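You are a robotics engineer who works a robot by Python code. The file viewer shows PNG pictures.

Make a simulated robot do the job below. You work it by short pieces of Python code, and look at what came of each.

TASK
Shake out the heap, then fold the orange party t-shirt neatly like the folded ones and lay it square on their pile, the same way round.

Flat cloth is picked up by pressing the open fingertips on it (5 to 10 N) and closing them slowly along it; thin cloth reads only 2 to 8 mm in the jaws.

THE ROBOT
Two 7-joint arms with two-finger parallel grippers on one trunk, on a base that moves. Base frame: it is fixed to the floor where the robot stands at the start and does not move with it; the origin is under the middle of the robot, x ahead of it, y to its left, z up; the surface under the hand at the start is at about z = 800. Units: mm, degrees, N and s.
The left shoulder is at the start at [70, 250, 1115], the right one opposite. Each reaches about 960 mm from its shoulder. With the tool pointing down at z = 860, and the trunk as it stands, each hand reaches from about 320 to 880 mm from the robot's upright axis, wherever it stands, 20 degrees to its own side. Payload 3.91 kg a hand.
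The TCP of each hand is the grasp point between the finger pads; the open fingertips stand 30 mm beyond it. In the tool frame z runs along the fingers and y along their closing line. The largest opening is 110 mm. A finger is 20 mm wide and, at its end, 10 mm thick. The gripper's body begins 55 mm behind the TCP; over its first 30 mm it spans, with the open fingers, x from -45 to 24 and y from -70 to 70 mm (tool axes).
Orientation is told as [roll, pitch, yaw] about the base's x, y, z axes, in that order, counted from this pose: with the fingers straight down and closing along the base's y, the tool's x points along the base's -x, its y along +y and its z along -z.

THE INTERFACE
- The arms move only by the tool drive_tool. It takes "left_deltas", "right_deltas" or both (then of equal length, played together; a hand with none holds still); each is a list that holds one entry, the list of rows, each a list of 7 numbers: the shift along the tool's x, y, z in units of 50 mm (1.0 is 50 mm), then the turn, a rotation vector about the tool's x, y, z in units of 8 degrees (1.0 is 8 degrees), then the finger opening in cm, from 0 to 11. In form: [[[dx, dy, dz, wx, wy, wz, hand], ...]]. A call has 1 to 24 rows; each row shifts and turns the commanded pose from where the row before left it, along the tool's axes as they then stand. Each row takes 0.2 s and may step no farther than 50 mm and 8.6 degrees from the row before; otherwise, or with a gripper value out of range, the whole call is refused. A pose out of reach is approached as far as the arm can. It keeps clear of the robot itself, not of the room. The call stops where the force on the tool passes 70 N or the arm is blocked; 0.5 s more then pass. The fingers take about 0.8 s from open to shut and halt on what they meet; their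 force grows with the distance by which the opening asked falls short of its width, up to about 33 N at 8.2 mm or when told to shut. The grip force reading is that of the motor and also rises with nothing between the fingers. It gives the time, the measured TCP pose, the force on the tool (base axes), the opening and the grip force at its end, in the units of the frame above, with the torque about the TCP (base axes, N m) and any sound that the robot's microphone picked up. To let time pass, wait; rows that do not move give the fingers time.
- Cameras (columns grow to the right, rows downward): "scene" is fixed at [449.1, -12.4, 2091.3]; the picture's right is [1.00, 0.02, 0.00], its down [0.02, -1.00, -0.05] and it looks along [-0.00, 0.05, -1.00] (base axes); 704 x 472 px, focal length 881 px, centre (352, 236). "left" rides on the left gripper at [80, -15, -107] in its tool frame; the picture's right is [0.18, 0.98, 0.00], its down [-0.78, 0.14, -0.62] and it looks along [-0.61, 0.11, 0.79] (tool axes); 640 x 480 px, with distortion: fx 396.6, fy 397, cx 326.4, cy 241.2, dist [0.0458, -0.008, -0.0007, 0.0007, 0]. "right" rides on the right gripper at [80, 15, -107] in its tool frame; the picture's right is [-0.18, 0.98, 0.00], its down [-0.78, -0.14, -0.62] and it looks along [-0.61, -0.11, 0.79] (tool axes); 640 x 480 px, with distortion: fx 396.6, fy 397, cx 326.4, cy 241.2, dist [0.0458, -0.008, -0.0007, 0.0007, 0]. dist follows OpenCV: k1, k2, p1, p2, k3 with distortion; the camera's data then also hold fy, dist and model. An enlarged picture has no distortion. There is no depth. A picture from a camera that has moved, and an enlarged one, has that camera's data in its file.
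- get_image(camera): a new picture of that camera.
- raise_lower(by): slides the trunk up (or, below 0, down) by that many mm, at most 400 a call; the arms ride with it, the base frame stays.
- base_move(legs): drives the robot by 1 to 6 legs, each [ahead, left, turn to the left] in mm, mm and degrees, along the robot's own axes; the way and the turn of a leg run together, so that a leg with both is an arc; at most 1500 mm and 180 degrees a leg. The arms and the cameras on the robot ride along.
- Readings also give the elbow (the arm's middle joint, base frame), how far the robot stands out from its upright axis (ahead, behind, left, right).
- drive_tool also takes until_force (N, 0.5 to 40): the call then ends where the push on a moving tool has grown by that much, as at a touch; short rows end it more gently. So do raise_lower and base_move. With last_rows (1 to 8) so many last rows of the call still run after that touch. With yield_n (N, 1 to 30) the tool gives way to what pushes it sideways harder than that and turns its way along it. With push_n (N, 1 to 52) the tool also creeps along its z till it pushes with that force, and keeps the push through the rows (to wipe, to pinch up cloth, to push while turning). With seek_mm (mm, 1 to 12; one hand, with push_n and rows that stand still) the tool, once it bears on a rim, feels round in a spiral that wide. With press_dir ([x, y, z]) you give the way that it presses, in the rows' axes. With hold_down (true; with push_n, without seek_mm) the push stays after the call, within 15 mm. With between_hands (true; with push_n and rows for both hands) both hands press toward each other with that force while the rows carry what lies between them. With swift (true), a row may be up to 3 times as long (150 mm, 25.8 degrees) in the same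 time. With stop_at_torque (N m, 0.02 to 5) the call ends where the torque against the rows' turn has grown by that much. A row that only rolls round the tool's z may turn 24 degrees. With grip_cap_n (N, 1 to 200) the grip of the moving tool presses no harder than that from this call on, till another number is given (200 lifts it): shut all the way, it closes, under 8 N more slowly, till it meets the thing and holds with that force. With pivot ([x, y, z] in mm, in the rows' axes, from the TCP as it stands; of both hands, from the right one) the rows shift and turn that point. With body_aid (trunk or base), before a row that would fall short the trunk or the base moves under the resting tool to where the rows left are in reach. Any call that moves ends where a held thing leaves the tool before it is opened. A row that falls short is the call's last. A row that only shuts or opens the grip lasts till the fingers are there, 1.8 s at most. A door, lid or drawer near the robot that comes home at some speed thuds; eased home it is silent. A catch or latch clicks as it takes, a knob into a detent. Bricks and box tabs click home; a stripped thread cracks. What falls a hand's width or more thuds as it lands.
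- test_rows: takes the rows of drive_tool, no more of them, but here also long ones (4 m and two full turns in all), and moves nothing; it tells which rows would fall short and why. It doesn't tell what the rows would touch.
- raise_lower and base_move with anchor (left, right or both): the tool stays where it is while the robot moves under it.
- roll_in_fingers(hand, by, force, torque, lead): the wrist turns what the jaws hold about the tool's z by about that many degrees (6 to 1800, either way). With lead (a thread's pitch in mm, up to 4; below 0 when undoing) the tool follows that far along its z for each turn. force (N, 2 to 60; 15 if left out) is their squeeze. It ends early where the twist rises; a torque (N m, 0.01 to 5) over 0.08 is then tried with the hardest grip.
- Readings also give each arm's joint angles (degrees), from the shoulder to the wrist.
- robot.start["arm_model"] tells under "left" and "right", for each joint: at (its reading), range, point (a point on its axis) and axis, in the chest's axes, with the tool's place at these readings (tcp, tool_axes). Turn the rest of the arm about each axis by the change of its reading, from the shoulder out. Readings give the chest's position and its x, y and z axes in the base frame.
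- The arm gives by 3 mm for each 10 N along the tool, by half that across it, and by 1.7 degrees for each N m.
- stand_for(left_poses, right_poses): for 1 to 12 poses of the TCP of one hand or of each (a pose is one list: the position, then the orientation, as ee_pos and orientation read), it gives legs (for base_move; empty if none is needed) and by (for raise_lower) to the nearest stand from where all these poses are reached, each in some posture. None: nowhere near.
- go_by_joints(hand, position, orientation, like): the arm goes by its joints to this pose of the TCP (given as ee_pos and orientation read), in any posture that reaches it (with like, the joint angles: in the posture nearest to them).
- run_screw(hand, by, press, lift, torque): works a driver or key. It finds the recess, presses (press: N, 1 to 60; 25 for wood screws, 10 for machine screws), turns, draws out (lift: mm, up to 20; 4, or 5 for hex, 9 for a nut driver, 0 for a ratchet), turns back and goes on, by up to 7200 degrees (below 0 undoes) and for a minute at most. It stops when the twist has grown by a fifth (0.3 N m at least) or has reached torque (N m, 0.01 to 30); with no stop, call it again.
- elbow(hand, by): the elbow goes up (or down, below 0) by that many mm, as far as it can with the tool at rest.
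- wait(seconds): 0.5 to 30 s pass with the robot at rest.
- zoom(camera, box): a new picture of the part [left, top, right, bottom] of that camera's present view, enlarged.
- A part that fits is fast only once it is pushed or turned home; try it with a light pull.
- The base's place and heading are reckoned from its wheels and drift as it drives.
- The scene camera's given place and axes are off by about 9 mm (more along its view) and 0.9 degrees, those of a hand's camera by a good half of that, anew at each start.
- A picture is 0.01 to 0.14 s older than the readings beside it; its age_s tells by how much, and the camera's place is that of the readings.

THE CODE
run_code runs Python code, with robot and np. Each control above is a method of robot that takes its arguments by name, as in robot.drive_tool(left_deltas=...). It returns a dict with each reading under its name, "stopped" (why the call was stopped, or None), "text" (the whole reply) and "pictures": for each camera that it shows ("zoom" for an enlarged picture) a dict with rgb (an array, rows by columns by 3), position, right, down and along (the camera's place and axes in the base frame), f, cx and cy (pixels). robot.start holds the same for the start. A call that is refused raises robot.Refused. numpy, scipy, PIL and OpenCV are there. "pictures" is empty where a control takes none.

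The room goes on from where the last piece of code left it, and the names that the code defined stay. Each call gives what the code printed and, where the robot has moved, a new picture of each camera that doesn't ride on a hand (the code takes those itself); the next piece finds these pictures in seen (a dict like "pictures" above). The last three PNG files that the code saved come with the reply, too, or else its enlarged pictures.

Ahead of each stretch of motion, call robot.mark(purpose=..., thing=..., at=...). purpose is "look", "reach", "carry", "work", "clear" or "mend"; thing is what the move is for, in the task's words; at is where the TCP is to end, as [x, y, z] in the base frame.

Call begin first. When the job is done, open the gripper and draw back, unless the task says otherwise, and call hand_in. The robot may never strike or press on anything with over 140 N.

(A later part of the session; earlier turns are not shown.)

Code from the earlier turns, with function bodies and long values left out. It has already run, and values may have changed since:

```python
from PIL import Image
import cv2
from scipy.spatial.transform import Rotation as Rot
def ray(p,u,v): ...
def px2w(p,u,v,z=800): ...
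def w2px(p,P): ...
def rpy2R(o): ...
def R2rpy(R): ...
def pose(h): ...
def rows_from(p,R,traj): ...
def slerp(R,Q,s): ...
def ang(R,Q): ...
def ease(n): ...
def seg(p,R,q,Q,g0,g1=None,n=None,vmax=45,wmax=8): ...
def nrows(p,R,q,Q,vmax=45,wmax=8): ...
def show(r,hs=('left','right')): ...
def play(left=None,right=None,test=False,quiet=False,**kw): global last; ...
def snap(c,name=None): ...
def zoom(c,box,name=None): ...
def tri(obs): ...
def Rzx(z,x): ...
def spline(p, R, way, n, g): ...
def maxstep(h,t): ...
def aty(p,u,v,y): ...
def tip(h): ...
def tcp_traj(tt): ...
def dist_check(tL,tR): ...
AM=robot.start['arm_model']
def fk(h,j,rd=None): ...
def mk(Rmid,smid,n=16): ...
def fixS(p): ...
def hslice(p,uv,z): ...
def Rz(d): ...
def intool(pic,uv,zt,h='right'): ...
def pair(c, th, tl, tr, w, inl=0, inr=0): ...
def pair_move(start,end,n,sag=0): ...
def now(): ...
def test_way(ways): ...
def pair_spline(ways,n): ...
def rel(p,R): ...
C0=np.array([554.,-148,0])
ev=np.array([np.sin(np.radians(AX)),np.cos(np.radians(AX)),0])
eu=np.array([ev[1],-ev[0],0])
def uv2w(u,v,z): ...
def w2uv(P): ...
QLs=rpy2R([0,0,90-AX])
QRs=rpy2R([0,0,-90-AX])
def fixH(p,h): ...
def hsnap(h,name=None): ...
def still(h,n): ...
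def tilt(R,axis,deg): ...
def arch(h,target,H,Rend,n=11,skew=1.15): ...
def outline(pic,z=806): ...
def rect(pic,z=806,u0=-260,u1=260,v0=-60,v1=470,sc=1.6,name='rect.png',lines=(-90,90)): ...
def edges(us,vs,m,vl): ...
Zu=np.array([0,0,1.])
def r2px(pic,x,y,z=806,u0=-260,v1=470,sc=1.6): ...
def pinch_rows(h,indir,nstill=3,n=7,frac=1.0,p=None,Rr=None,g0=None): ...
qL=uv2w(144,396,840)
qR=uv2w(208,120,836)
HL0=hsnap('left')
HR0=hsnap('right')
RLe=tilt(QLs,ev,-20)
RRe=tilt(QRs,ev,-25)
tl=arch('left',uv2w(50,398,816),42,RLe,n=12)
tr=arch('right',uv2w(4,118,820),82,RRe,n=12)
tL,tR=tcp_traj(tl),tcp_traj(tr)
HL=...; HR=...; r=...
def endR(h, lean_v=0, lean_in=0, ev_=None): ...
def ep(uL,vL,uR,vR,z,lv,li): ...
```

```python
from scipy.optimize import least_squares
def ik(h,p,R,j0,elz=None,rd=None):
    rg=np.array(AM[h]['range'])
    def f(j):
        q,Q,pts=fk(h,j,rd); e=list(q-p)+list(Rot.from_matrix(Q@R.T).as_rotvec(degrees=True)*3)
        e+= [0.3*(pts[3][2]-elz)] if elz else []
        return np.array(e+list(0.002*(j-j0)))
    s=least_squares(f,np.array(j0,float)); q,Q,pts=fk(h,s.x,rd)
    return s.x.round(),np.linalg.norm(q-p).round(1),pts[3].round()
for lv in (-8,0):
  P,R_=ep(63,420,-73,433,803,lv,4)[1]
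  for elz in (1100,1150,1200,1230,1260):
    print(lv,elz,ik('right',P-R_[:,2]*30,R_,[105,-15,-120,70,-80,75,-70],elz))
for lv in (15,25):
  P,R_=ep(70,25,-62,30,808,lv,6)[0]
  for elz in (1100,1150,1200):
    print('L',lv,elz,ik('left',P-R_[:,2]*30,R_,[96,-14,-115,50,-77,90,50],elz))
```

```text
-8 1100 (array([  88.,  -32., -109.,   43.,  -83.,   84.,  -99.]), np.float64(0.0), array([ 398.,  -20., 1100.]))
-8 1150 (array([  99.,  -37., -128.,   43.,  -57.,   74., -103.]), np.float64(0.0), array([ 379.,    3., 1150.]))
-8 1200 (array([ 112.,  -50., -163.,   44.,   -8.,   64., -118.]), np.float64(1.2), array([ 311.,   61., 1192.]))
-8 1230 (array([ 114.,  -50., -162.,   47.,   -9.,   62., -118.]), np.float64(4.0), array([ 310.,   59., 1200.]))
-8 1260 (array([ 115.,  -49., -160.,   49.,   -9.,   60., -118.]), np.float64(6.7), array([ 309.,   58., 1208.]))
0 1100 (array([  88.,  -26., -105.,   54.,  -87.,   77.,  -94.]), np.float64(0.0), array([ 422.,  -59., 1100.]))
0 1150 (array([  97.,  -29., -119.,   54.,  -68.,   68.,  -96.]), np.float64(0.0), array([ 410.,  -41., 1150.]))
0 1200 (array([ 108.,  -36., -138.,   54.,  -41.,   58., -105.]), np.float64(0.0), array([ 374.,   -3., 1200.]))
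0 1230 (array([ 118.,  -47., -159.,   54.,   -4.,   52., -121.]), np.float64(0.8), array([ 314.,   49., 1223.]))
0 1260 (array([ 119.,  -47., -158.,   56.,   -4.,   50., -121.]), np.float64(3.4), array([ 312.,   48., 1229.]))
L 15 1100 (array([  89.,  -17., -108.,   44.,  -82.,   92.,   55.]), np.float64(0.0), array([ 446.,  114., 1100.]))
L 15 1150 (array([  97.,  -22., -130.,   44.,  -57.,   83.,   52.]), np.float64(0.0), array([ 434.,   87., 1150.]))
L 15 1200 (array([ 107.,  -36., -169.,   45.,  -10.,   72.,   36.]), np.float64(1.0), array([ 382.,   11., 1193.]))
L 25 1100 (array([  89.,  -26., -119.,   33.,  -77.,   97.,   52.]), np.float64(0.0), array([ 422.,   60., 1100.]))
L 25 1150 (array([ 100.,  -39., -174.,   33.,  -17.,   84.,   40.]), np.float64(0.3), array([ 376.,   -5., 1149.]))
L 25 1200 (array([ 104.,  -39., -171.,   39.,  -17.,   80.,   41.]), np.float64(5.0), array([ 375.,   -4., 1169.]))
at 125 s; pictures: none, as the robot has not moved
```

```python
(l0,RL),(r0,RR)=now()
l1=l0-eu*3; r1=r0-eu*15-ev*4+Zu*1
tl=[(l0,RL,0),(l1,RL,0),(l1,RL,0),(l1-eu*4+Zu*2,RL,0),(l1-eu*9+Zu*6,RL,2.0),(l1-eu*15+Zu*11,RL,2.0),(l1-eu*27+Zu*16,RL,2.0),(l1-eu*42+Zu*24,RL,2.2)]
tr=[(r0-eu*6-ev*2+Zu*3,RR,0),(r0-eu*12-ev*3+Zu*3,RR,0),(r1,RR,0),(r1-eu*3+Zu*3,RR,0),(r1-eu*8+Zu*7,RR,2.0),(r1-eu*15+Zu*12,RR,2.0),(r1-eu*28+Zu*17,RR,2.0),(r1-eu*44+Zu*26,RR,2.2)]
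RLh=endR('left',0,5); RRh=endR('right',0,5)
lE=uv2w(95,400,885); rE=uv2w(-75,250,885)
tl+=spline(tl[-1][0],RL,[(tl[-1][0]+Zu*35+eu*15,slerp(RL,Rz(-7)@RLh,.25)),(lE,Rz(-7)@RLh)],13,[2.2,3,4.2])
tr+=spline(tr[-1][0],RR,[(tr[-1][0]+Zu*30+ev*25-eu*8,slerp(RR,Rz(-7)@RRh,.25)),(rE,Rz(-7)@RRh)],13,[2.2,3,4.2])
tL,tR=tcp_traj(tl),tcp_traj(tr)
print(maxstep('left',tL),maxstep('right',tR))
r=play(left=tL,right=tR,test=True)
if 'every row' in r['text']:
    robot.mark(purpose='clear',thing='far side of the orange t-shirt',at=tR[-1][0].tolist())
    r=play(left=tL,right=tR)
    HL=hsnap('left','hl.png'); HR=hsnap('right','hr.png'); ZS=fixS(zoom('scene',[280,50,600,380])); us,vs,m=rect(ZS); edges(us,vs,m,range(20,430,40))
```

```text
(np.float64(17.0), np.float64(7.2)) (np.float64(18.4), np.float64(7.1))
every row is in reach
t 129.3 stopped None
  left [692.0, 238.9, 914.0] [-0.4, -4.9, 167.0] F [0.3, -0.4, 0.0] w 43.3 gf 0.2 j [102.5, 32.3, -113.0, 75.7, -73.8, 81.6, 26.3] el [411.0, 448.2, 1183.9]
  right [503.4, 109.9, 914.2] [-0.3, -5.0, -12.9] F [-0.3, -0.1, -0.6] w 41.4 gf 0.0 j [106.8, 0.7, -109.3, 95.1, -79.4, 71.6, -76.6] el [455.1, -235.9, 1225.9]
v 20 u -5.0 89.0
v 60 u -10.0 95.0
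v 100 u -14.0 96.0
v 140 u -19.0 97.0
v 180 u -25.0 97.0
v 220 u -31.0 96.0
v 260 u -30.0 92.0
v 300 u -35.0 89.0
v 340 u -47.0 86.0
v 380 u -100.0 82.0
v 420 u -99.0 76.0
at 129 s; pictures: scene, hl.png, hr.png, rect.png
```

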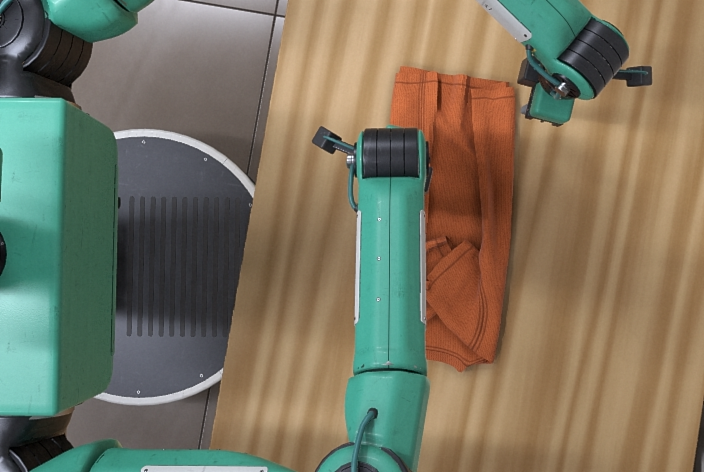

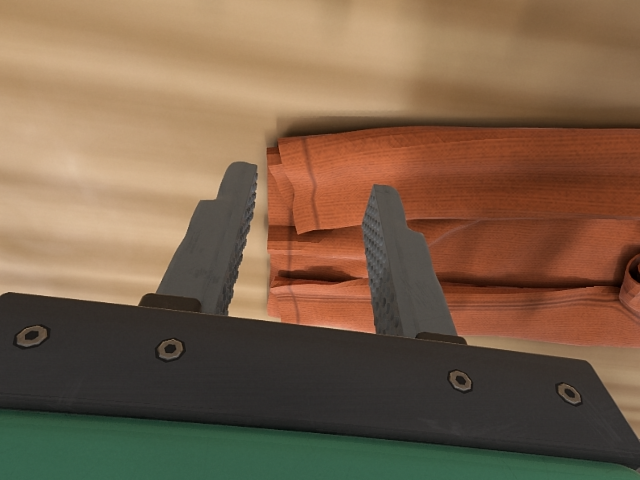

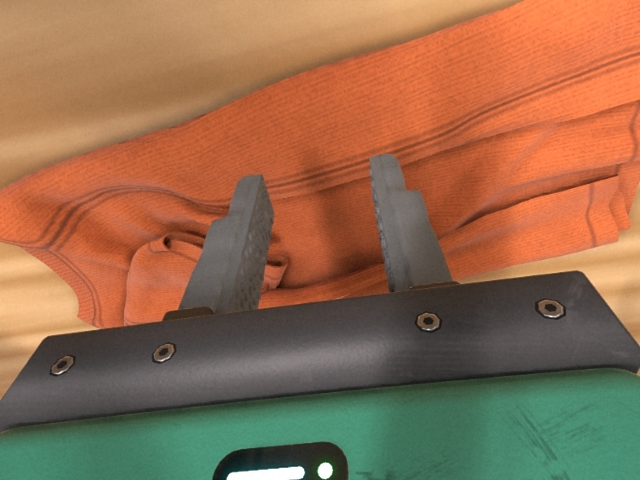

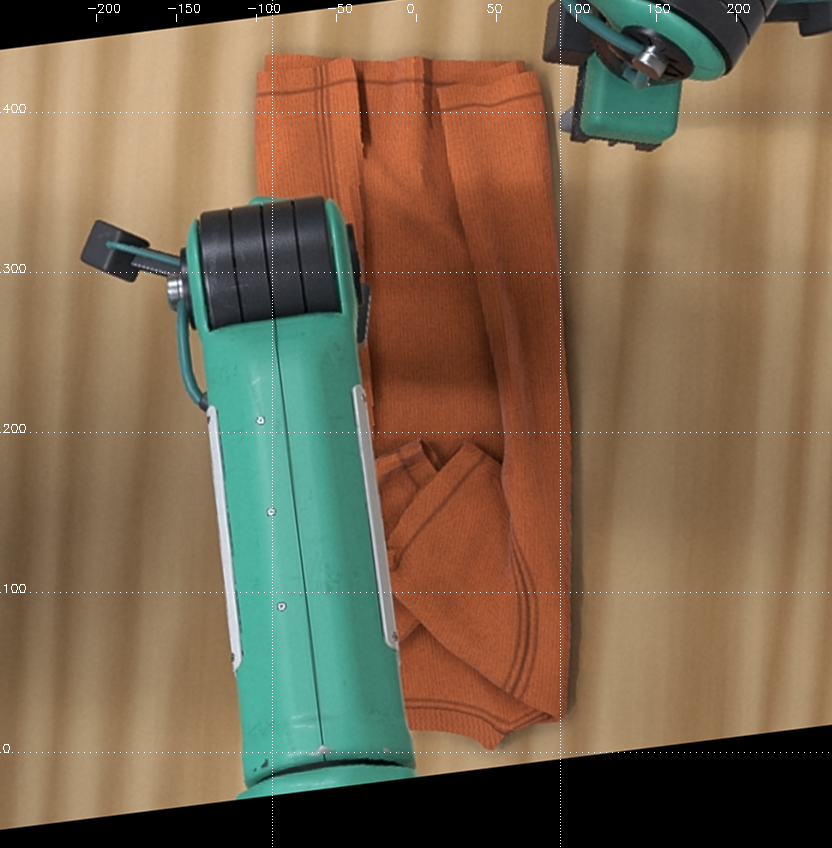

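```python
robot.mark(purpose='reach',thing='hem of the orange t-shirt',at=uv2w(-76,425,835).tolist())
r=robot.base_move(legs=[[0,0,7]]); last=r; show(r); print(r['robot x, y, heading'])
for lv in (-4,-8):
    test_way([ep(56,425,-76,425,850,lv,4),ep(56,425,-76,425,801,lv,4),ep(64,230,-68,230,930,0,4),ep(74,60,-58,55,825,10,4)])
```

```text
t 130.6 stopped None
  left [657.2, 324.4, 913.9] [-0.2, -4.8, 174.1] F [0.2, -0.1, 0.3] w 43.3 gf 0.0 j [102.4, 32.4, -112.9, 75.6, -73.8, 81.6, 26.1] el [352.1, 497.0, 1184.0]
  right [485.7, 172.3, 914.2] [-0.3, -5.1, -5.8] F [-0.4, 0.3, -0.5] w 41.4 gf 0.0 j [106.8, 0.7, -109.3, 95.1, -79.4, 71.6, -76.6] el [481.0, -178.0, 1226.0]
[0.9, 0.5, 7.1]
every row is in reach
every row is in reach
at 131 s; pictures: scene
```

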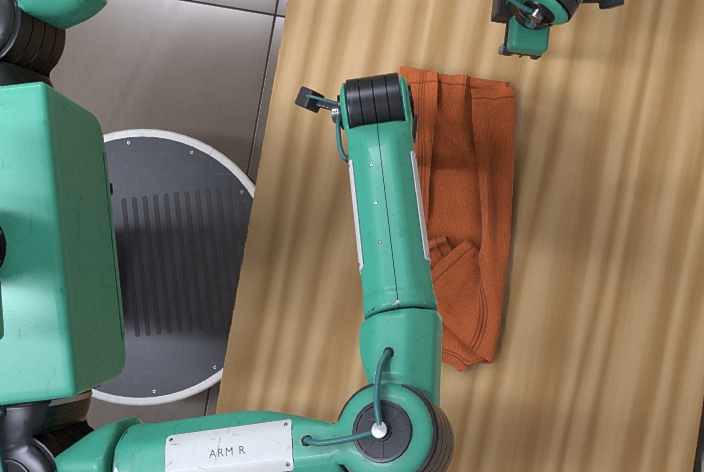

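```python
E=ep(58,424,-74,426,838,-8,4)
tl=seg(tip('left'),pose('left')[1],E[0][0],E[0][1],4.3,4.4,n=6); tr=seg(tip('right'),pose('right')[1],E[1][0],E[1][1],4.1,4.4,n=6)
tL,tR=tcp_traj(tl),tcp_traj(tr)
r=play(left=tL,right=tR,test=True)
if 'every row' in r['text']:
    r=play(left=tL,right=tR)
    HL=hsnap('left','hl.png'); HR=hsnap('right','hr.png')
```

```text
every row is in reach
t 132.3 stopped None
  left [658.7, 270.1, 867.8] [7.8, -3.8, 173.3] F [0.2, -0.1, 0.0] w 43.3 gf 0.1 j [96.4, 30.4, -109.8, 75.3, -71.5, 75.0, 27.0] el [366.2, 484.9, 1148.9]
  right [523.4, 286.2, 867.2] [-8.0, -3.8, -5.4] F [-0.5, -0.1, -0.4] w 44.3 gf 0.1 j [97.3, -20.1, -111.1, 59.6, -75.8, 81.3, -90.6] el [445.9, -39.9, 1156.1]
at 132 s; pictures: scene, hl.png, hr.png
```

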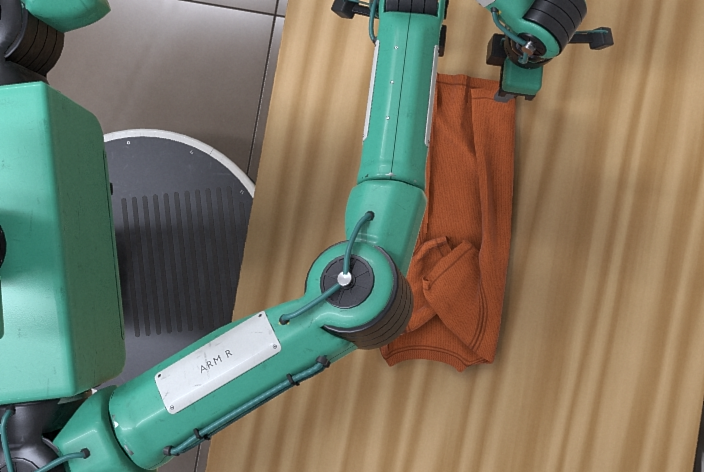

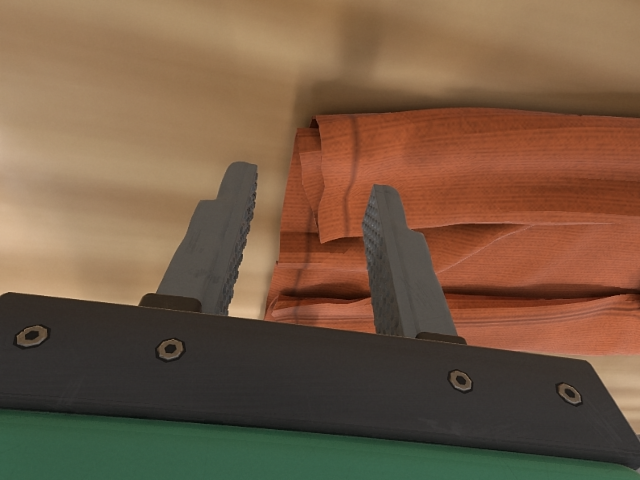

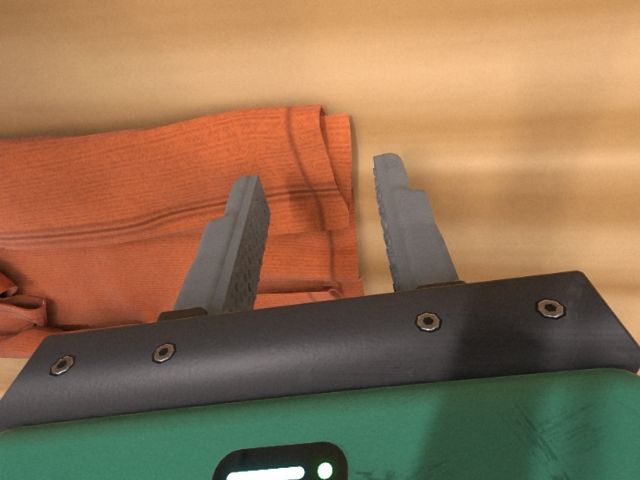

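```python
for uv,z in [((297,128),806),((316,117),814),((302,152),810),((320,242),816),((283,210),805),((400,112),814),((420,220),816)]: print('L',uv,w2uv(px2w(HL,*uv,z)))
for uv,z in [((349,115),801),((321,105),809),((353,180),801),((349,226),812),((250,108),809),((250,234),812)]: print('R',uv,w2uv(px2w(HR,*uv,z)))
print(w2uv(tip('left')),w2uv(tip('right')))
```

```text
L (297, 128) [ 70.2 428.4]
L (316, 117) [ 79.9 422.3]
L (302, 152) [ 61.  425.2]
L (320, 242) [ 12.7 409.6]
L (283, 210) [ 23.7 429.7]
L (400, 112) [ 86.1 387.7]
L (420, 220) [ 31.4 359.8]
R (349, 115) [-86.5 436.1]
R (321, 105) [-95.8 426.4]
R (353, 180) [-52.8 433.4]
R (349, 226) [-32.5 429.5]
R (250, 108) [-98.2 395.9]
R (250, 234) [-30.7 374.8]
[ 58.4 422.7] [-73.8 424.5]
at 132 s; pictures: none, as the robot has not moved
```

```python
def scoop(h,u,v,z,lv0,lv1,li,g0,indir,nstill=5,n=7,ev_=None):
    # tip-centre rows: inner finger stays, outer finger sweeps in; lean grows
    p0=uv2w(u,v,z) if u is not None else tip(h)
    t=[(p0,endR(h,lv0,li,ev_),g0)]*nstill
    gs=list(np.linspace(g0,1.4,n)[1:])+[0]; gl=[g0]+gs
    for g,gg in zip(gs+[0],gl):
        s=(g0-max(g,0.6))/(g0-0.6)
        lv=lv0+(lv1-lv0)*s; w=max(g,0.6)*10
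        # keep the inner fingertip fixed
        inner=p0+indir*g0*5*np.cos(np.radians(lv0))+Zu*g0*5*np.sin(np.radians(abs(lv0)))
        c=inner-indir*w/2*np.cos(np.radians(lv))-Zu*w/2*np.sin(np.radians(abs(lv)))
        t.append((c,endR(h,lv,li,ev_),gg))
    return t+[t[-1]]*2
E=ep(56,418,-72,425,813,-8,4); E[1]=(E[1][0]-Zu*5,E[1][1])
tl=seg(tip('left'),pose('left')[1],E[0][0],E[0][1],4.4,n=3); tr=seg(tip('right'),pose('right')[1],E[1][0],E[1][1],4.4,n=3)
r=play(left=tcp_traj(tl),right=tcp_traj(tr))
robot.mark(purpose='work',thing='pinch the hem corners of the orange t-shirt',at=uv2w(-72,408,833).tolist())
tL=tcp_traj(scoop('left',None,None,None,-8,-13,4,4.4,-ev,6)); tR=tcp_traj(scoop('right',None,None,None,-8,-13,4,4.4,-ev,6))
r=play(left=tL,right=tR,test=True)
if 'every row' in r['text']:
    r=play(left=tL,right=tR,push_n=6)
    HL=hsnap('left','hl.png'); HR=hsnap('right','hr.png')
    print(w2uv(tip('left')),tip('left')[2],w2uv(tip('right')),tip('right')[2])
```

```text
t 133.3 stopped None
  left [655.7, 266.0, 842.7] [8.0, -4.3, 173.3] F [0.2, -0.4, 0.0] w 43.3 gf 0.0 j [94.3, 29.8, -110.2, 74.9, -72.2, 73.4, 27.1] el [369.0, 482.0, 1136.1]
  right [525.4, 287.7, 837.6] [-8.0, -4.2, -5.4] F [-0.5, 0.1, -0.5] w 44.3 gf 0.1 j [94.6, -21.0, -112.9, 58.0, -77.4, 79.6, -90.7] el [444.1, -35.1, 1138.1]
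every row is in reach
t 141.5 stopped None
  left [652.9, 247.6, 837.3] [13.1, -3.5, 173.4] F [-0.3, 1.6, 6.9] w 5.0 gf 4.4 j [92.1, 30.3, -107.8, 75.3, -70.2, 71.0, 26.4] el [368.0, 484.9, 1123.0]
  right [524.5, 269.5, 833.6] [-13.3, -3.8, -5.3] F [0.4, 0.3, 4.6] w 6.3 gf 9.0 j [94.3, -21.3, -114.2, 57.2, -76.5, 84.0, -91.6] el [442.9, -33.0, 1136.1]
[ 55.2 397. ] 808.1352208269655 [-71.  405.3] 804.4688207549666
at 141 s; pictures: scene, hl.png, hr.png
```

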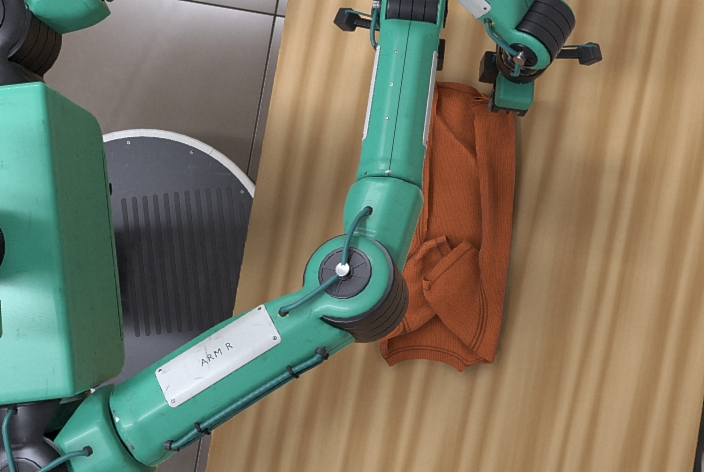

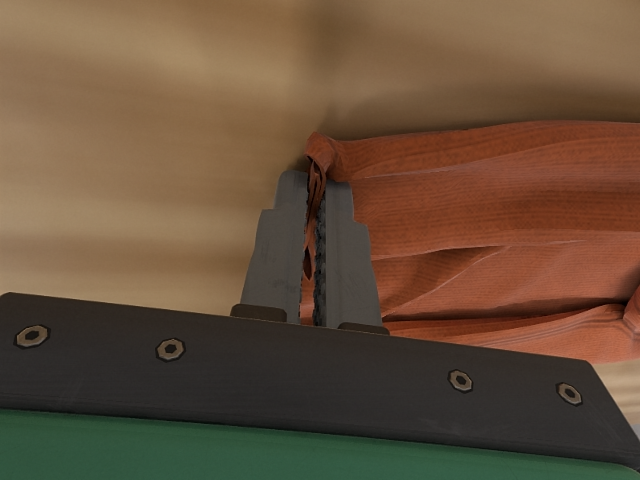

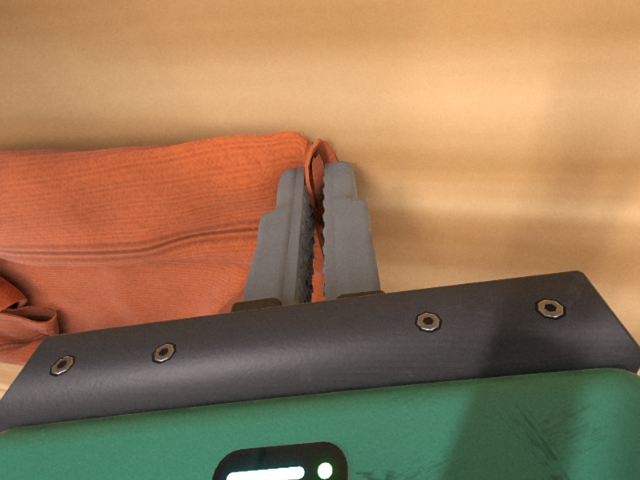

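```python
def arch2(h,target,H,Rend,n,pw=0.75,skew=1.08):
    p0=tip(h); R_=pose(h)[1]; out=[]
    ss=np.linspace(0,1,400); pts=[]
    for s in ss:
        e=1.0 if s<0.5 else pw
        p=p0+(np.asarray(target)-p0)*s; p[2]+=H*max(np.sin(np.pi*s**skew),0)**e; pts.append(p)
    pts=np.array(pts); L=np.concatenate([[0],np.cumsum(np.linalg.norm(np.diff(pts,axis=0),axis=1))]); L/=L[-1]
    for x in np.clip(ease(n),0,1):
        s=np.interp(x,L,ss); out.append((np.array([np.interp(s,ss,pts[:,k]) for k in range(3)]),slerp(R_,Rend,s),0))
    return out
tl=arch2('left',uv2w(73,66,832),135,endR('left',10,4),20); tr=arch2('right',uv2w(-55,60,827),135,endR('right',12,4),20)
tL,tR=tcp_traj(tl),tcp_traj(tr)
print(np.round([w2uv(t[0]).tolist()+[t[0][2]] for t in tr]).tolist(),dist_check(tL,tR))
r=play(left=tL,right=tR,test=True)
if 'every row' in r['text']:
    robot.mark(purpose='work',thing='fold the hem of the orange t-shirt up to its shoulders',at=tR[-1][0].tolist())
    r=play(left=tL,right=tR)
    HL=hsnap('left','hl.png'); HR=hsnap('right','hr.png'); ZS=fixS(zoom('scene',[280,50,600,380])); us,vs,m=rect(ZS); edges(us,vs,m,range(20,430,40))
```

```text
[[-71.0, 397.0, 813.0], [-70.0, 380.0, 831.0], [-69.0, 364.0, 849.0], [-68.0, 348.0, 867.0], [-68.0, 332.0, 884.0], [-67.0, 315.0, 901.0], [-66.0, 297.0, 917.0], [-65.0, 278.0, 931.0], [-64.0, 257.0, 943.0], [-63.0, 234.0, 950.0], [-62.0, 210.0, 951.0], [-61.0, 186.0, 948.0], [-60.0, 164.0, 939.0], [-59.0, 143.0, 927.0], [-58.0, 124.0, 913.0], [-57.0, 106.0, 896.0], [-56.0, 90.0, 878.0], [-56.0, 76.0, 859.0], [-55.0, 64.0, 838.0], [-55.0, 60.0, 827.0]] [126. 126. 127. 127. 127. 127. 127. 127. 127. 127. 127. 127. 128. 128.
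 128. 128. 128. 128. 128. 128.]
every row is in reach
t 146.6 stopped None
  left [635.6, -94.9, 858.9] [-9.9, -4.3, 174.8] F [0.0, -0.3, 0.0] w 3.4 gf 33.1 j [94.7, -18.5, -113.4, 48.4, -72.7, 85.0, 51.1] el [426.1, 160.1, 1139.1]
  right [503.4, -88.4, 852.3] [12.3, -3.8, -6.7] F [-0.3, 0.0, -0.1] w 5.2 gf 6.0 j [101.0, 44.8, -116.0, 122.7, -98.1, 58.4, -87.9] el [424.0, -470.2, 1164.1]
v 20 u -6.0 72.0
v 60 u -86.0 -21.0
v 100 u -89.0 6.0
v 140 u -89.0 103.0
v 180 u -90.0 101.0
v 220 u 36.0 101.0
at 147 s; pictures: scene, hl.png, hr.png, rect.png
```

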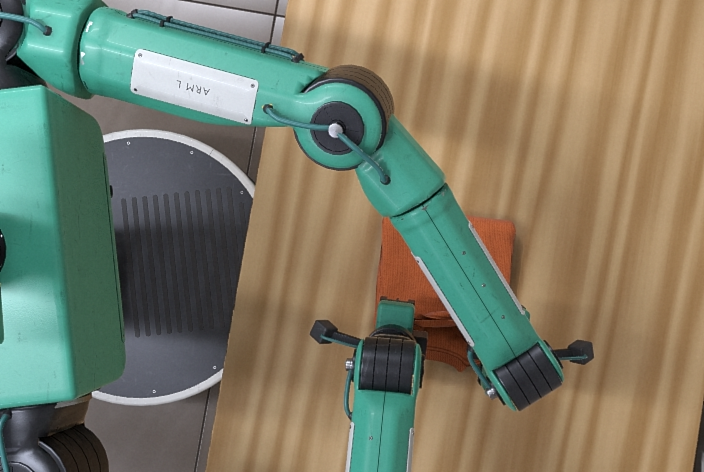

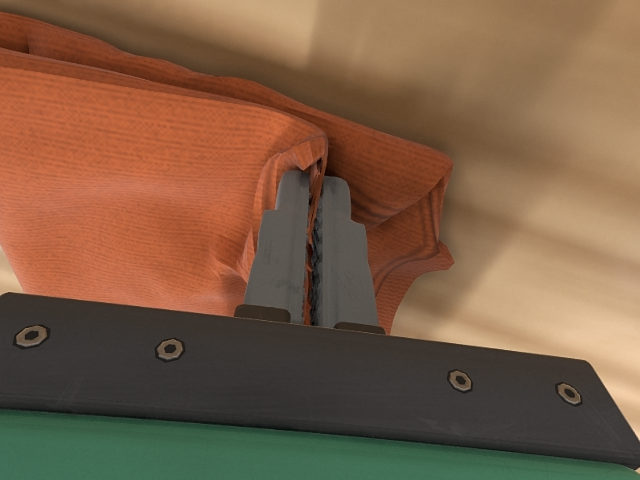

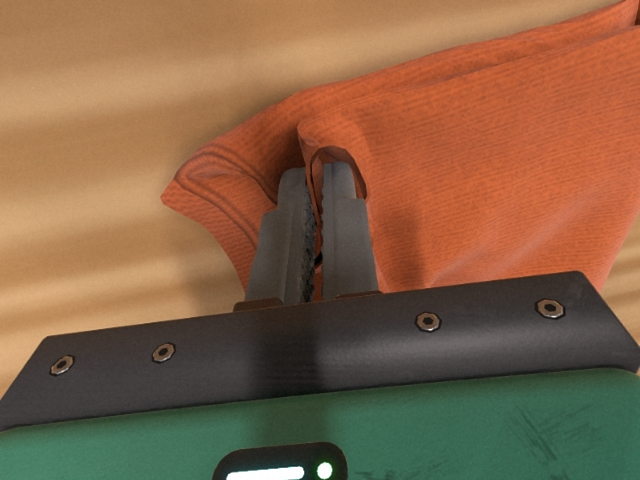

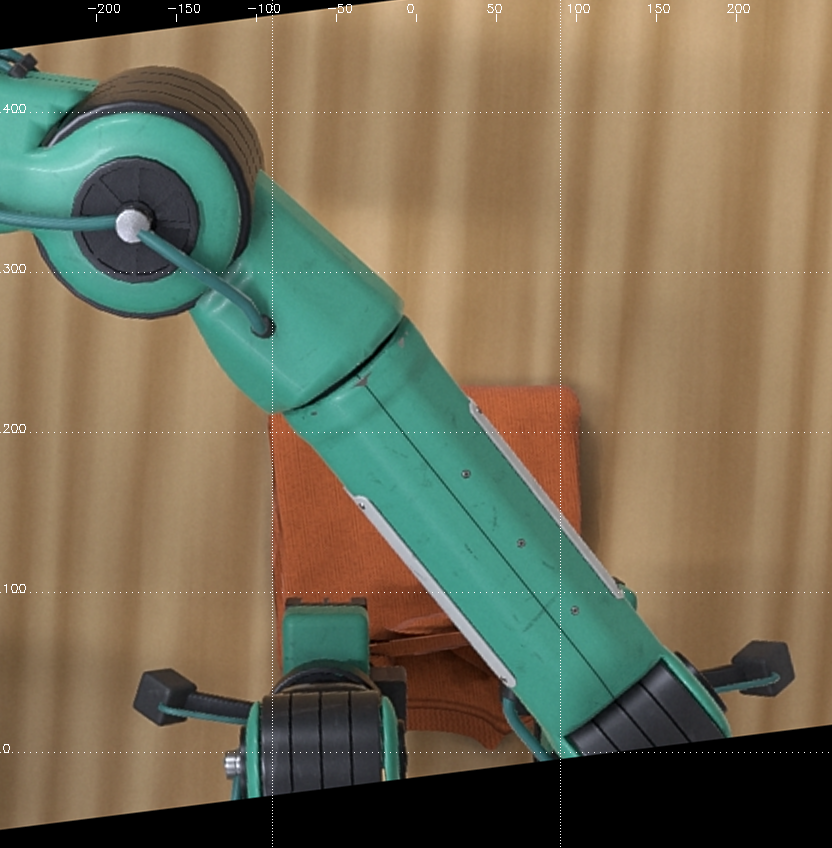

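```python
(l0,RL),(r0,RR)=now()
def brush(p,R,Rend):
    offs=[(4,1,0),(9,3,2.0),(14,7,2.0),(24,11,2.0),(38,15,2.0),(52,22,2.2),(60,36,3.0),(60,52,4.0)]
    return [(p-ev*a+Zu*b,slerp(R,Rend,max(0,(i-1)/6)),g) for i,(a,b,g) in enumerate(offs)]
tl=brush(l0,RL,endR('left',-4,4)); tr=brush(r0,RR,endR('right',6,4))
tL,tR=tcp_traj(tl),tcp_traj(tr)
r=play(left=tL,right=tR,test=True)
if 'every row' in r['text']:
    robot.mark(purpose='clear',thing='hem of the orange t-shirt',at=tR[-1][0].tolist())
    r=play(left=tL,right=tR)
    HL=hsnap('left','hl.png'); HR=hsnap('right','hr.png'); ZS=fixS(zoom('scene',[330,180,560,400])); us,vs,m=rect(ZS,z=820,v1=300); edges(us,vs,m,range(20,240,40))
```

```text
every row is in reach
t 148.7 stopped None
  left [629.1, -147.5, 910.8] [3.8, -4.0, 173.5] F [0.2, -0.3, 0.0] w 39.9 gf 0.0 j [96.5, -17.6, -105.1, 49.1, -68.6, 80.7, 50.4] el [425.8, 164.1, 1152.9]
  right [496.9, -145.2, 905.2] [6.3, -4.1, -6.6] F [0.0, 0.1, -0.4] w 39.9 gf 0.1 j [109.1, 51.7, -116.0, 126.3, -90.8, 67.9, -93.8] el [386.1, -509.0, 1194.0]
v 20 u -26.0 58.0
v 60 u -86.0 35.0
v 100 u -89.0 3.0
v 140 u -90.0 -28.0
v 180 u -91.0 99.0
v 220 u 40.0 98.0
at 149 s; pictures: scene, hl.png, hr.png, rect.png
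```

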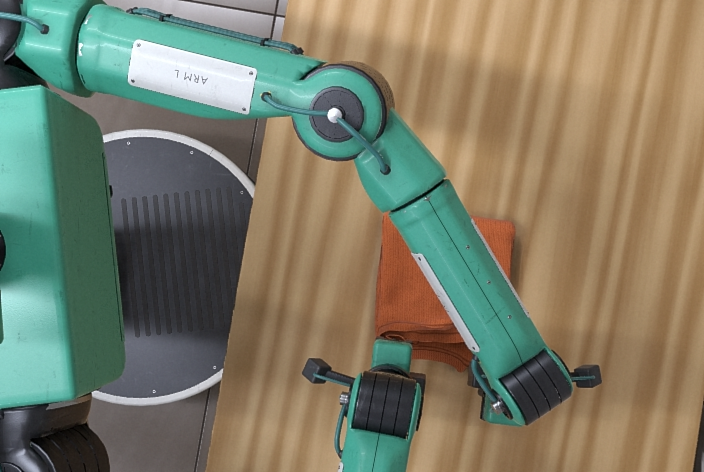

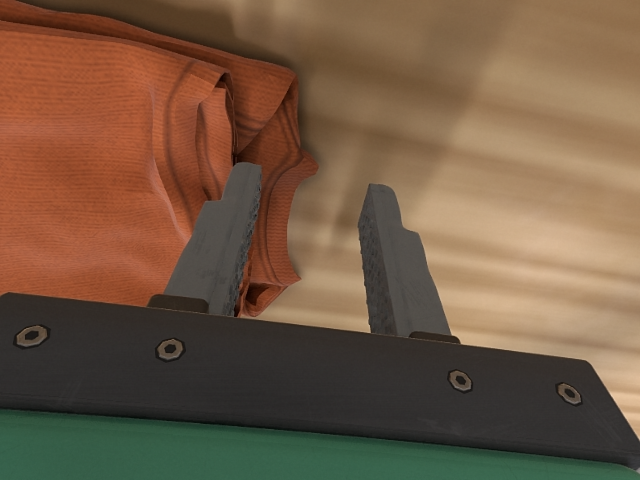

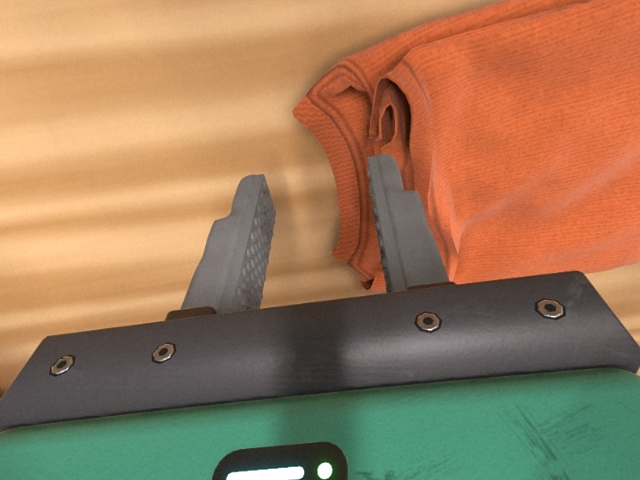

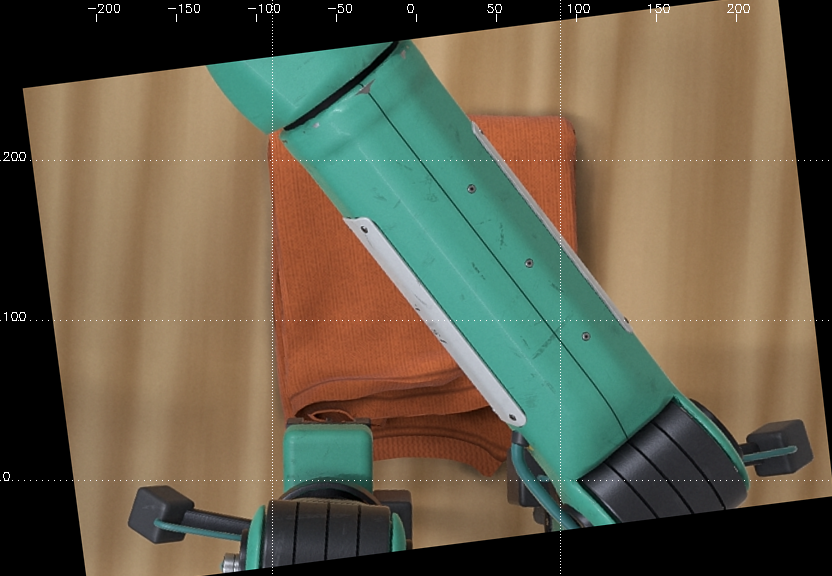

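```python
robot.mark(purpose='reach',thing='open end of the folded orange t-shirt',at=uv2w(-62,35,835).tolist())
r=robot.base_move(legs=[[0,0,-27]],anchor='both'); last=r; show(r); print(r['robot x, y, heading'])
HL=hsnap('left'); HR=hsnap('right')
ZL=fixH(zoom('left',[100,20,380,330],'z1.png'),'left'); ZR=fixH(zoom('right',[260,20,540,320],'z2.png'),'right')
ZS=fixS(zoom('scene',[330,180,560,400])); us,vs,m=rect(ZS,z=820,v1=300,sc=2.2,u0=-160,u1=160); edges(us,vs,m,range(20,240,40))
```

```text
t 153.0 stopped None
  left [629.7, -143.6, 911.4] [4.0, -3.8, 173.7] F [0.1, -0.5, 0.1] w 39.9 gf 0.1 j [102.9, 22.5, -111.5, 84.6, -71.3, 72.4, 70.1] el [543.1, 216.0, 1193.9]
  right [497.5, -142.1, 905.1] [6.0, -4.0, -6.3] F [-0.2, 0.0, -0.5] w 39.9 gf 0.0 j [102.6, 16.1, -107.5, 104.1, -83.5, 66.8, -107.9] el [311.1, -474.0, 1196.1]
[1.3, 1.5, -19.4]
Traceback (most recent call last):
  File "code64", line 6, in <module>
    ZS=fixS(zoom('scene',[330,180,560,400])); us,vs,m=rect(ZS,z=820,v1=300,sc=2.2,u0=-160,u1=160); edges(us,vs,m,range(20,240,40))
                                                      ~~~~^^^^^^^^^^^^^^^^^^^^^^^^^^^^^^^^^^^^^^^
  File "code46", line 14, in rect
    x=int((u-u0)*sc); cv2.putText(im,str(u),(x-10,12),0,0.4,(255,255,255)); im[14:22,x]=(255,255,255) if 0<=x<im.shape[1] else 0
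                                                                            ~~^^^^^^^^^
IndexError: index 792 is out of bounds for axis 1 with size 704
at 153 s; pictures: scene, z1.png, z2.png
```

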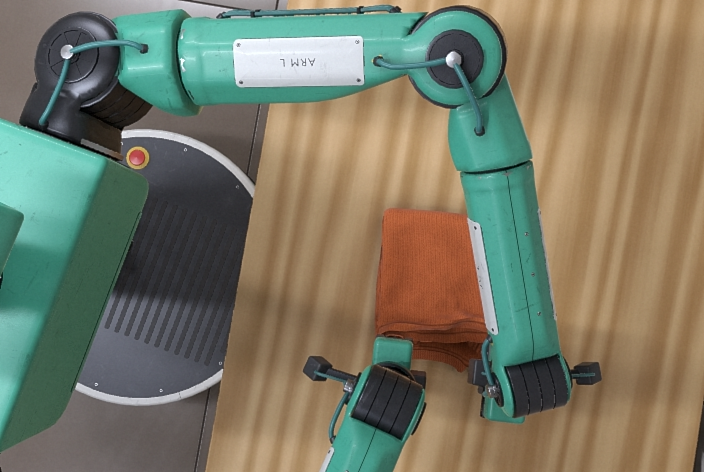

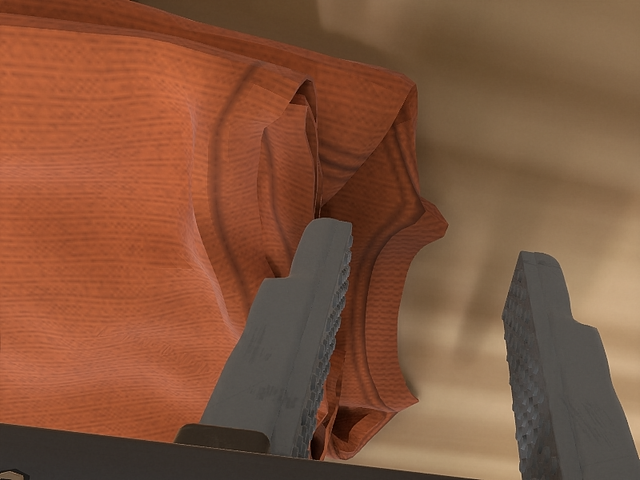

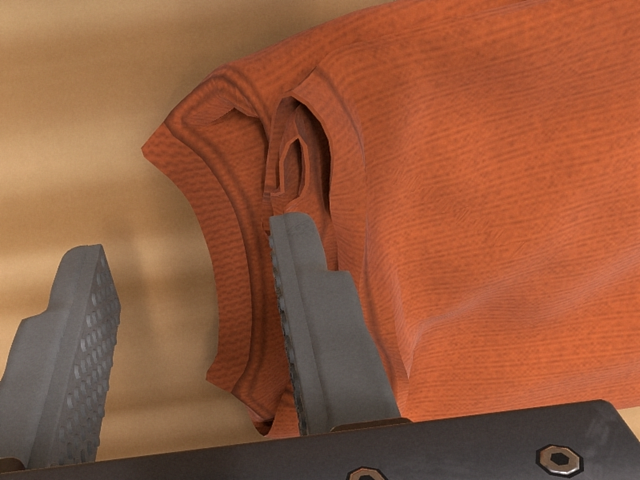

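```python
def rect(pic,z=806,u0=-260,u1=260,v0=-60,v1=470,sc=1.6,name='rect.png',lines=(-90,90)):
    us=np.arange(u0,u1,1/sc); vs=np.arange(v1,v0,-1/sc); U,V=np.meshgrid(us,vs)
    P=C0+U[...,None]*eu+V[...,None]*ev+np.array([0,0,z]); px=w2px(pic,P).astype(np.float32)
    im=cv2.remap(pic['rgb'],px[...,0],px[...,1],cv2.INTER_CUBIC); raw=im.copy()
    for u in lines: im[::3,int((u-u0)*sc)]=(255,255,255)
    for v in range(0,v1,50):
        y=int((v1-v)*sc); cv2.putText(im,str(v),(2,y),0,0.4,(255,255,255)); im[y,::8]=(255,255,255)
    for u in range(-200,201,50):
        x=int((u-u0)*sc)
        if 0<=x<im.shape[1]: cv2.putText(im,str(u),(x-10,12),0,0.4,(255,255,255)); im[14:22,x]=(255,255,255)
    Image.fromarray(im).save(name)
    m=((raw[...,0].astype(int)>raw[...,1].astype(int)*1.55)&(raw[...,0]>70))
    return us,vs,m
us,vs,m=rect(ZS,z=820,v1=270,v0=-40,sc=2.2,u0=-160,u1=160); edges(us,vs,m,range(20,240,40))
for nm,a_,b_ in [('neckN',(418,402),(142,151)),('neckF',(445,236),(207,379)),('shF',(415,83),(266,434)),('shN',(343,458),(226,67))]:
    X,res=tri([(ZL,a_),(ZR,b_)]); print(nm,w2uv(X),X[2],res)
for uv in [(308,80),(260,150),(318,180),(195,200),(180,45)]: print('L',uv,[w2uv(px2w(ZL,*uv,z)).tolist() for z in (825,835,845)])
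for uv in [(285,96),(266,190),(330,170),(368,170),(320,60)]: print('R',uv,[w2uv(px2w(ZR,*uv,z)).tolist() for z in (820,830,840)])
```

```text
v 20 u -26.0 55.0
v 60 u -86.0 77.0
v 100 u -89.0 65.0
v 140 u -90.0 53.0
v 180 u -90.0 41.0
v 220 u -90.0 29.0
neckN [-58.2  -5.3] 808.2 [0.4 0.4]
neckF [41.  -1.6] 814.5 [0.1 0.1]
shF [91.9 17.8] 806.7 [1.4 1.4]
shN [-83.6  26. ] 825.0 [1.6 1.6]
L (308, 80) [[94.5, 48.4], [98.3, 47.4], [102.0, 46.3]]
L (260, 150) [[70.5, 62.6], [75.6, 60.8], [80.6, 59.0]]
L (318, 180) [[62.8, 44.5], [68.3, 43.6], [73.8, 42.8]]
L (195, 200) [[49.7, 83.8], [55.9, 80.9], [62.0, 78.0]]
L (180, 45) [[98.6, 83.4], [102.1, 80.5], [105.7, 77.6]]
R (285, 96) [[-70.2, 40.7], [-74.1, 38.9], [-78.0, 37.1]]
R (266, 190) [[-41.5, 31.8], [-46.9, 30.5], [-52.4, 29.1]]
R (330, 170) [[-43.6, 52.9], [-48.9, 50.5], [-54.2, 48.1]]
R (368, 170) [[-40.7, 65.3], [-46.2, 62.2], [-51.6, 59.1]]
R (320, 60) [[-78.1, 51.6], [-81.6, 49.2], [-85.0, 46.9]]
at 153 s; pictures: rect.png
```

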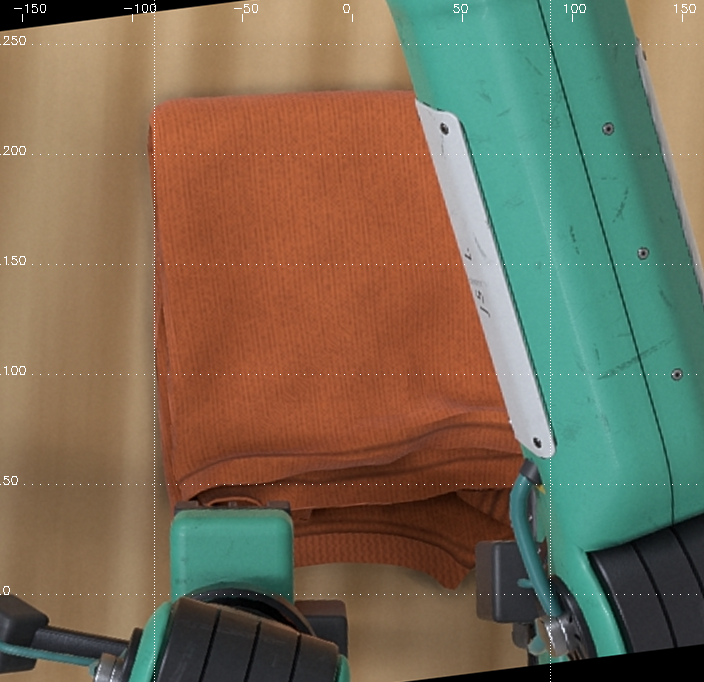

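```python
def io_pose(h,u,vin,zin,w,lv,li=4):
    R_=endR(h,lv,li); c=uv2w(u,vin,zin)-ev*w/2*np.cos(np.radians(lv))-Zu*w/2*np.sin(np.radians(lv))
    return (c,R_,w/10)
PL=[(92,850,92,0),(89,835,89,0),(83,831,83,1),(76,828,76,2),(69,825,69,3),(62,822,62,4),(56,820,56,5),(54,818,54,6)]
PR=[(81,845,91,0),(78,830,88,0),(73,826,83,1),(67,823,77,2),(61,820,71,3),(55,817,65,4),(50,815,60,5),(48,813,58,6)]
tl=[io_pose('left',72,*x) for x in PL]; tr=[io_pose('right',-65,*x) for x in PR]
tl=seg(tip('left'),pose('left')[1],tl[0][0],tl[0][1],4,9.2,n=3)+tl[1:]; tr=seg(tip('right'),pose('right')[1],tr[0][0],tr[0][1],4,9.1,n=3)+tr[1:]
def lag(t,k=3): return t[:k]+[(t[i][0],t[i][1],t[i-1][2]) for i in range(k,len(t))]+[t[-1]]
tL,tR=tcp_traj(lag(tl)),tcp_traj(lag(tr))
r=play(left=tL,right=tR,test=True)
if 'every row' in r['text']:
    r=play(left=tL,right=tR)
    HL=hsnap('left','hl.png'); HR=hsnap('right','hr.png')
    ZS=fixS(zoom('scene',[330,180,560,400])); us,vs,m=rect(ZS,z=820,v1=270,v0=-40,sc=2.2,u0=-160,u1=160)
```

```text
every row is in reach
t 156.7 stopped None
  left [629.1, -133.3, 844.5] [-6.0, -3.8, 174.5] F [0.1, -0.3, -0.1] w 53.1 gf 0.1 j [99.0, 17.6, -116.4, 80.8, -75.3, 75.1, 72.1] el [546.0, 182.2, 1168.0]
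  right [488.6, -126.0, 839.3] [5.9, -4.2, -6.2] F [-0.2, 0.3, 0.1] w 56.9 gf 0.6 j [97.4, 13.2, -111.4, 103.8, -90.5, 62.5, -103.6] el [326.0, -459.1, 1160.9]
at 157 s; pictures: scene, hl.png, hr.png, rect.png
```

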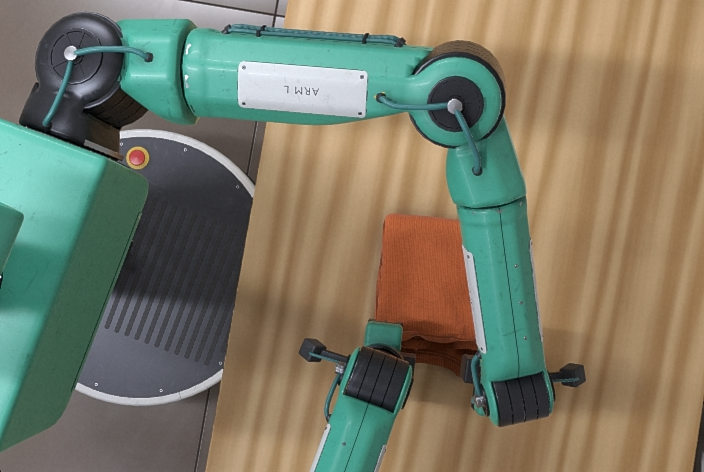

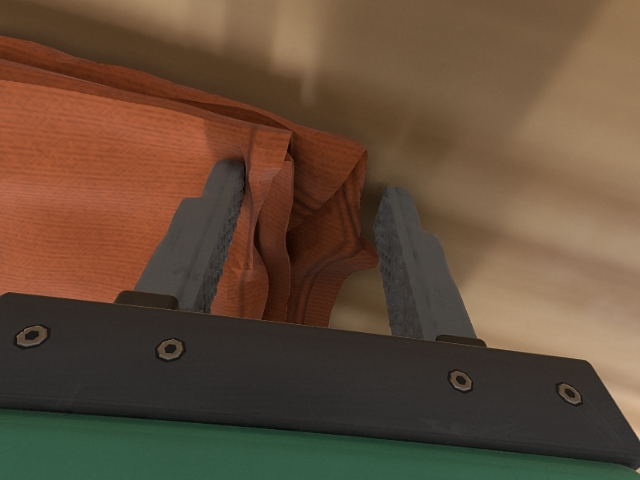

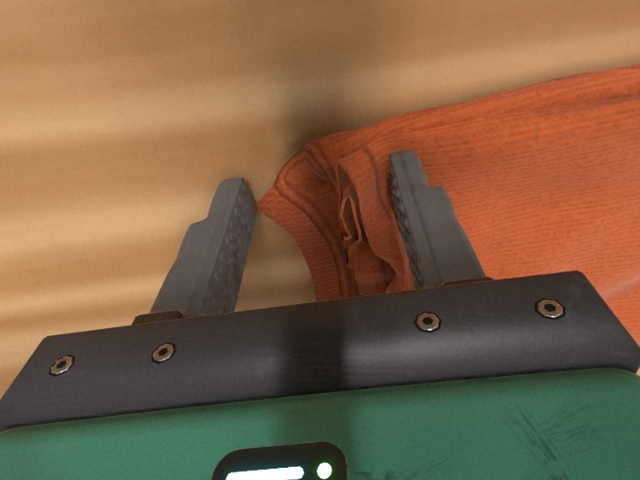

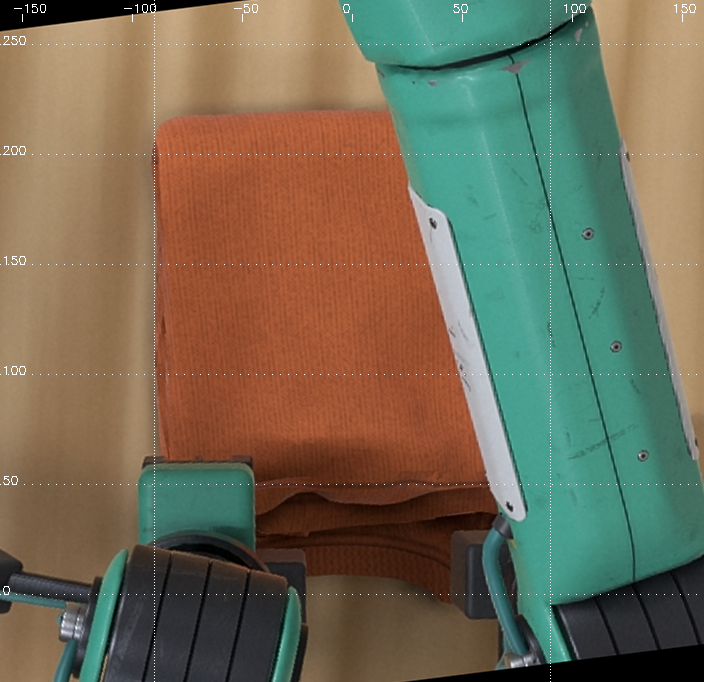

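```python
def scoop2(h,u,vin,zin,w0,lv0,lv1,n=8,nstill=5):
    t=[io_pose(h,u,vin,zin,w0,lv0-2),io_pose(h,u,vin,zin,w0,lv0)]+[io_pose(h,u,vin,zin,w0,lv0)]*nstill
    ws=list(np.linspace(w0,20,n)[1:])+[12]
    gl=[w0]+ws[:-1]+[0]
    for w,g in zip(ws+[12],gl):
        s=(w0-w)/(w0-12); c,R_,_=io_pose(h,u,vin,zin,w,lv0+(lv1-lv0)*s); t.append((c,R_,g/10))
    return t+[t[-1]]
tL=tcp_traj(scoop2('left',72,54,817,54,10,22)); tR=tcp_traj(scoop2('right',-65,48,812,58,9.5,22))
print([round(x[2],1) for x in tL],maxstep('left',tL))
r=play(left=tL,right=tR,test=True)
if 'every row' in r['text']:
    robot.mark(purpose='work',thing='pinch the open end of the folded orange t-shirt',at=tR[-1][0].tolist())
    r=play(left=tL,right=tR,push_n=6)
    HL=hsnap('left','hl.png'); HR=hsnap('right','hr.png')
    print(w2uv(tip('left')),tip('left')[2],w2uv(tip('right')),tip('right')[2])
    ZS=fixS(zoom('scene',[330,180,560,400])); us,vs,m=rect(ZS,z=820,v1=270,v0=-40,sc=2.2,u0=-160,u1=160)
```

```text
[5.4, 5.4, 5.4, 5.4, 5.4, 5.4, 5.4, 5.4, np.float64(4.9), np.float64(4.4), np.float64(3.9), np.float64(3.5), np.float64(3.0), np.float64(2.5), np.float64(2.0), 0.0, 0.0] (np.float64(2.8), np.float64(2.3))
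every row is in reach
t 160.9 stopped None
  left [631.0, -117.0, 840.4] [-22.3, -4.0, 175.3] F [-0.6, 0.1, 6.4] w 8.4 gf 33.2 j [99.3, 10.8, -121.4, 74.8, -75.2, 86.9, 72.2] el [539.0, 134.9, 1170.8]
  right [490.3, -108.9, 835.8] [22.4, -3.8, -7.5] F [0.2, -0.4, 7.4] w 7.3 gf 20.2 j [90.9, 19.3, -106.9, 104.9, -90.3, 51.2, -108.5] el [306.0, -495.1, 1118.1]
[71.1 50.2] 812.7113213796198 [-65.3  43.6] 808.1245983047412
at 161 s; pictures: scene, hl.png, hr.png, rect.png
```

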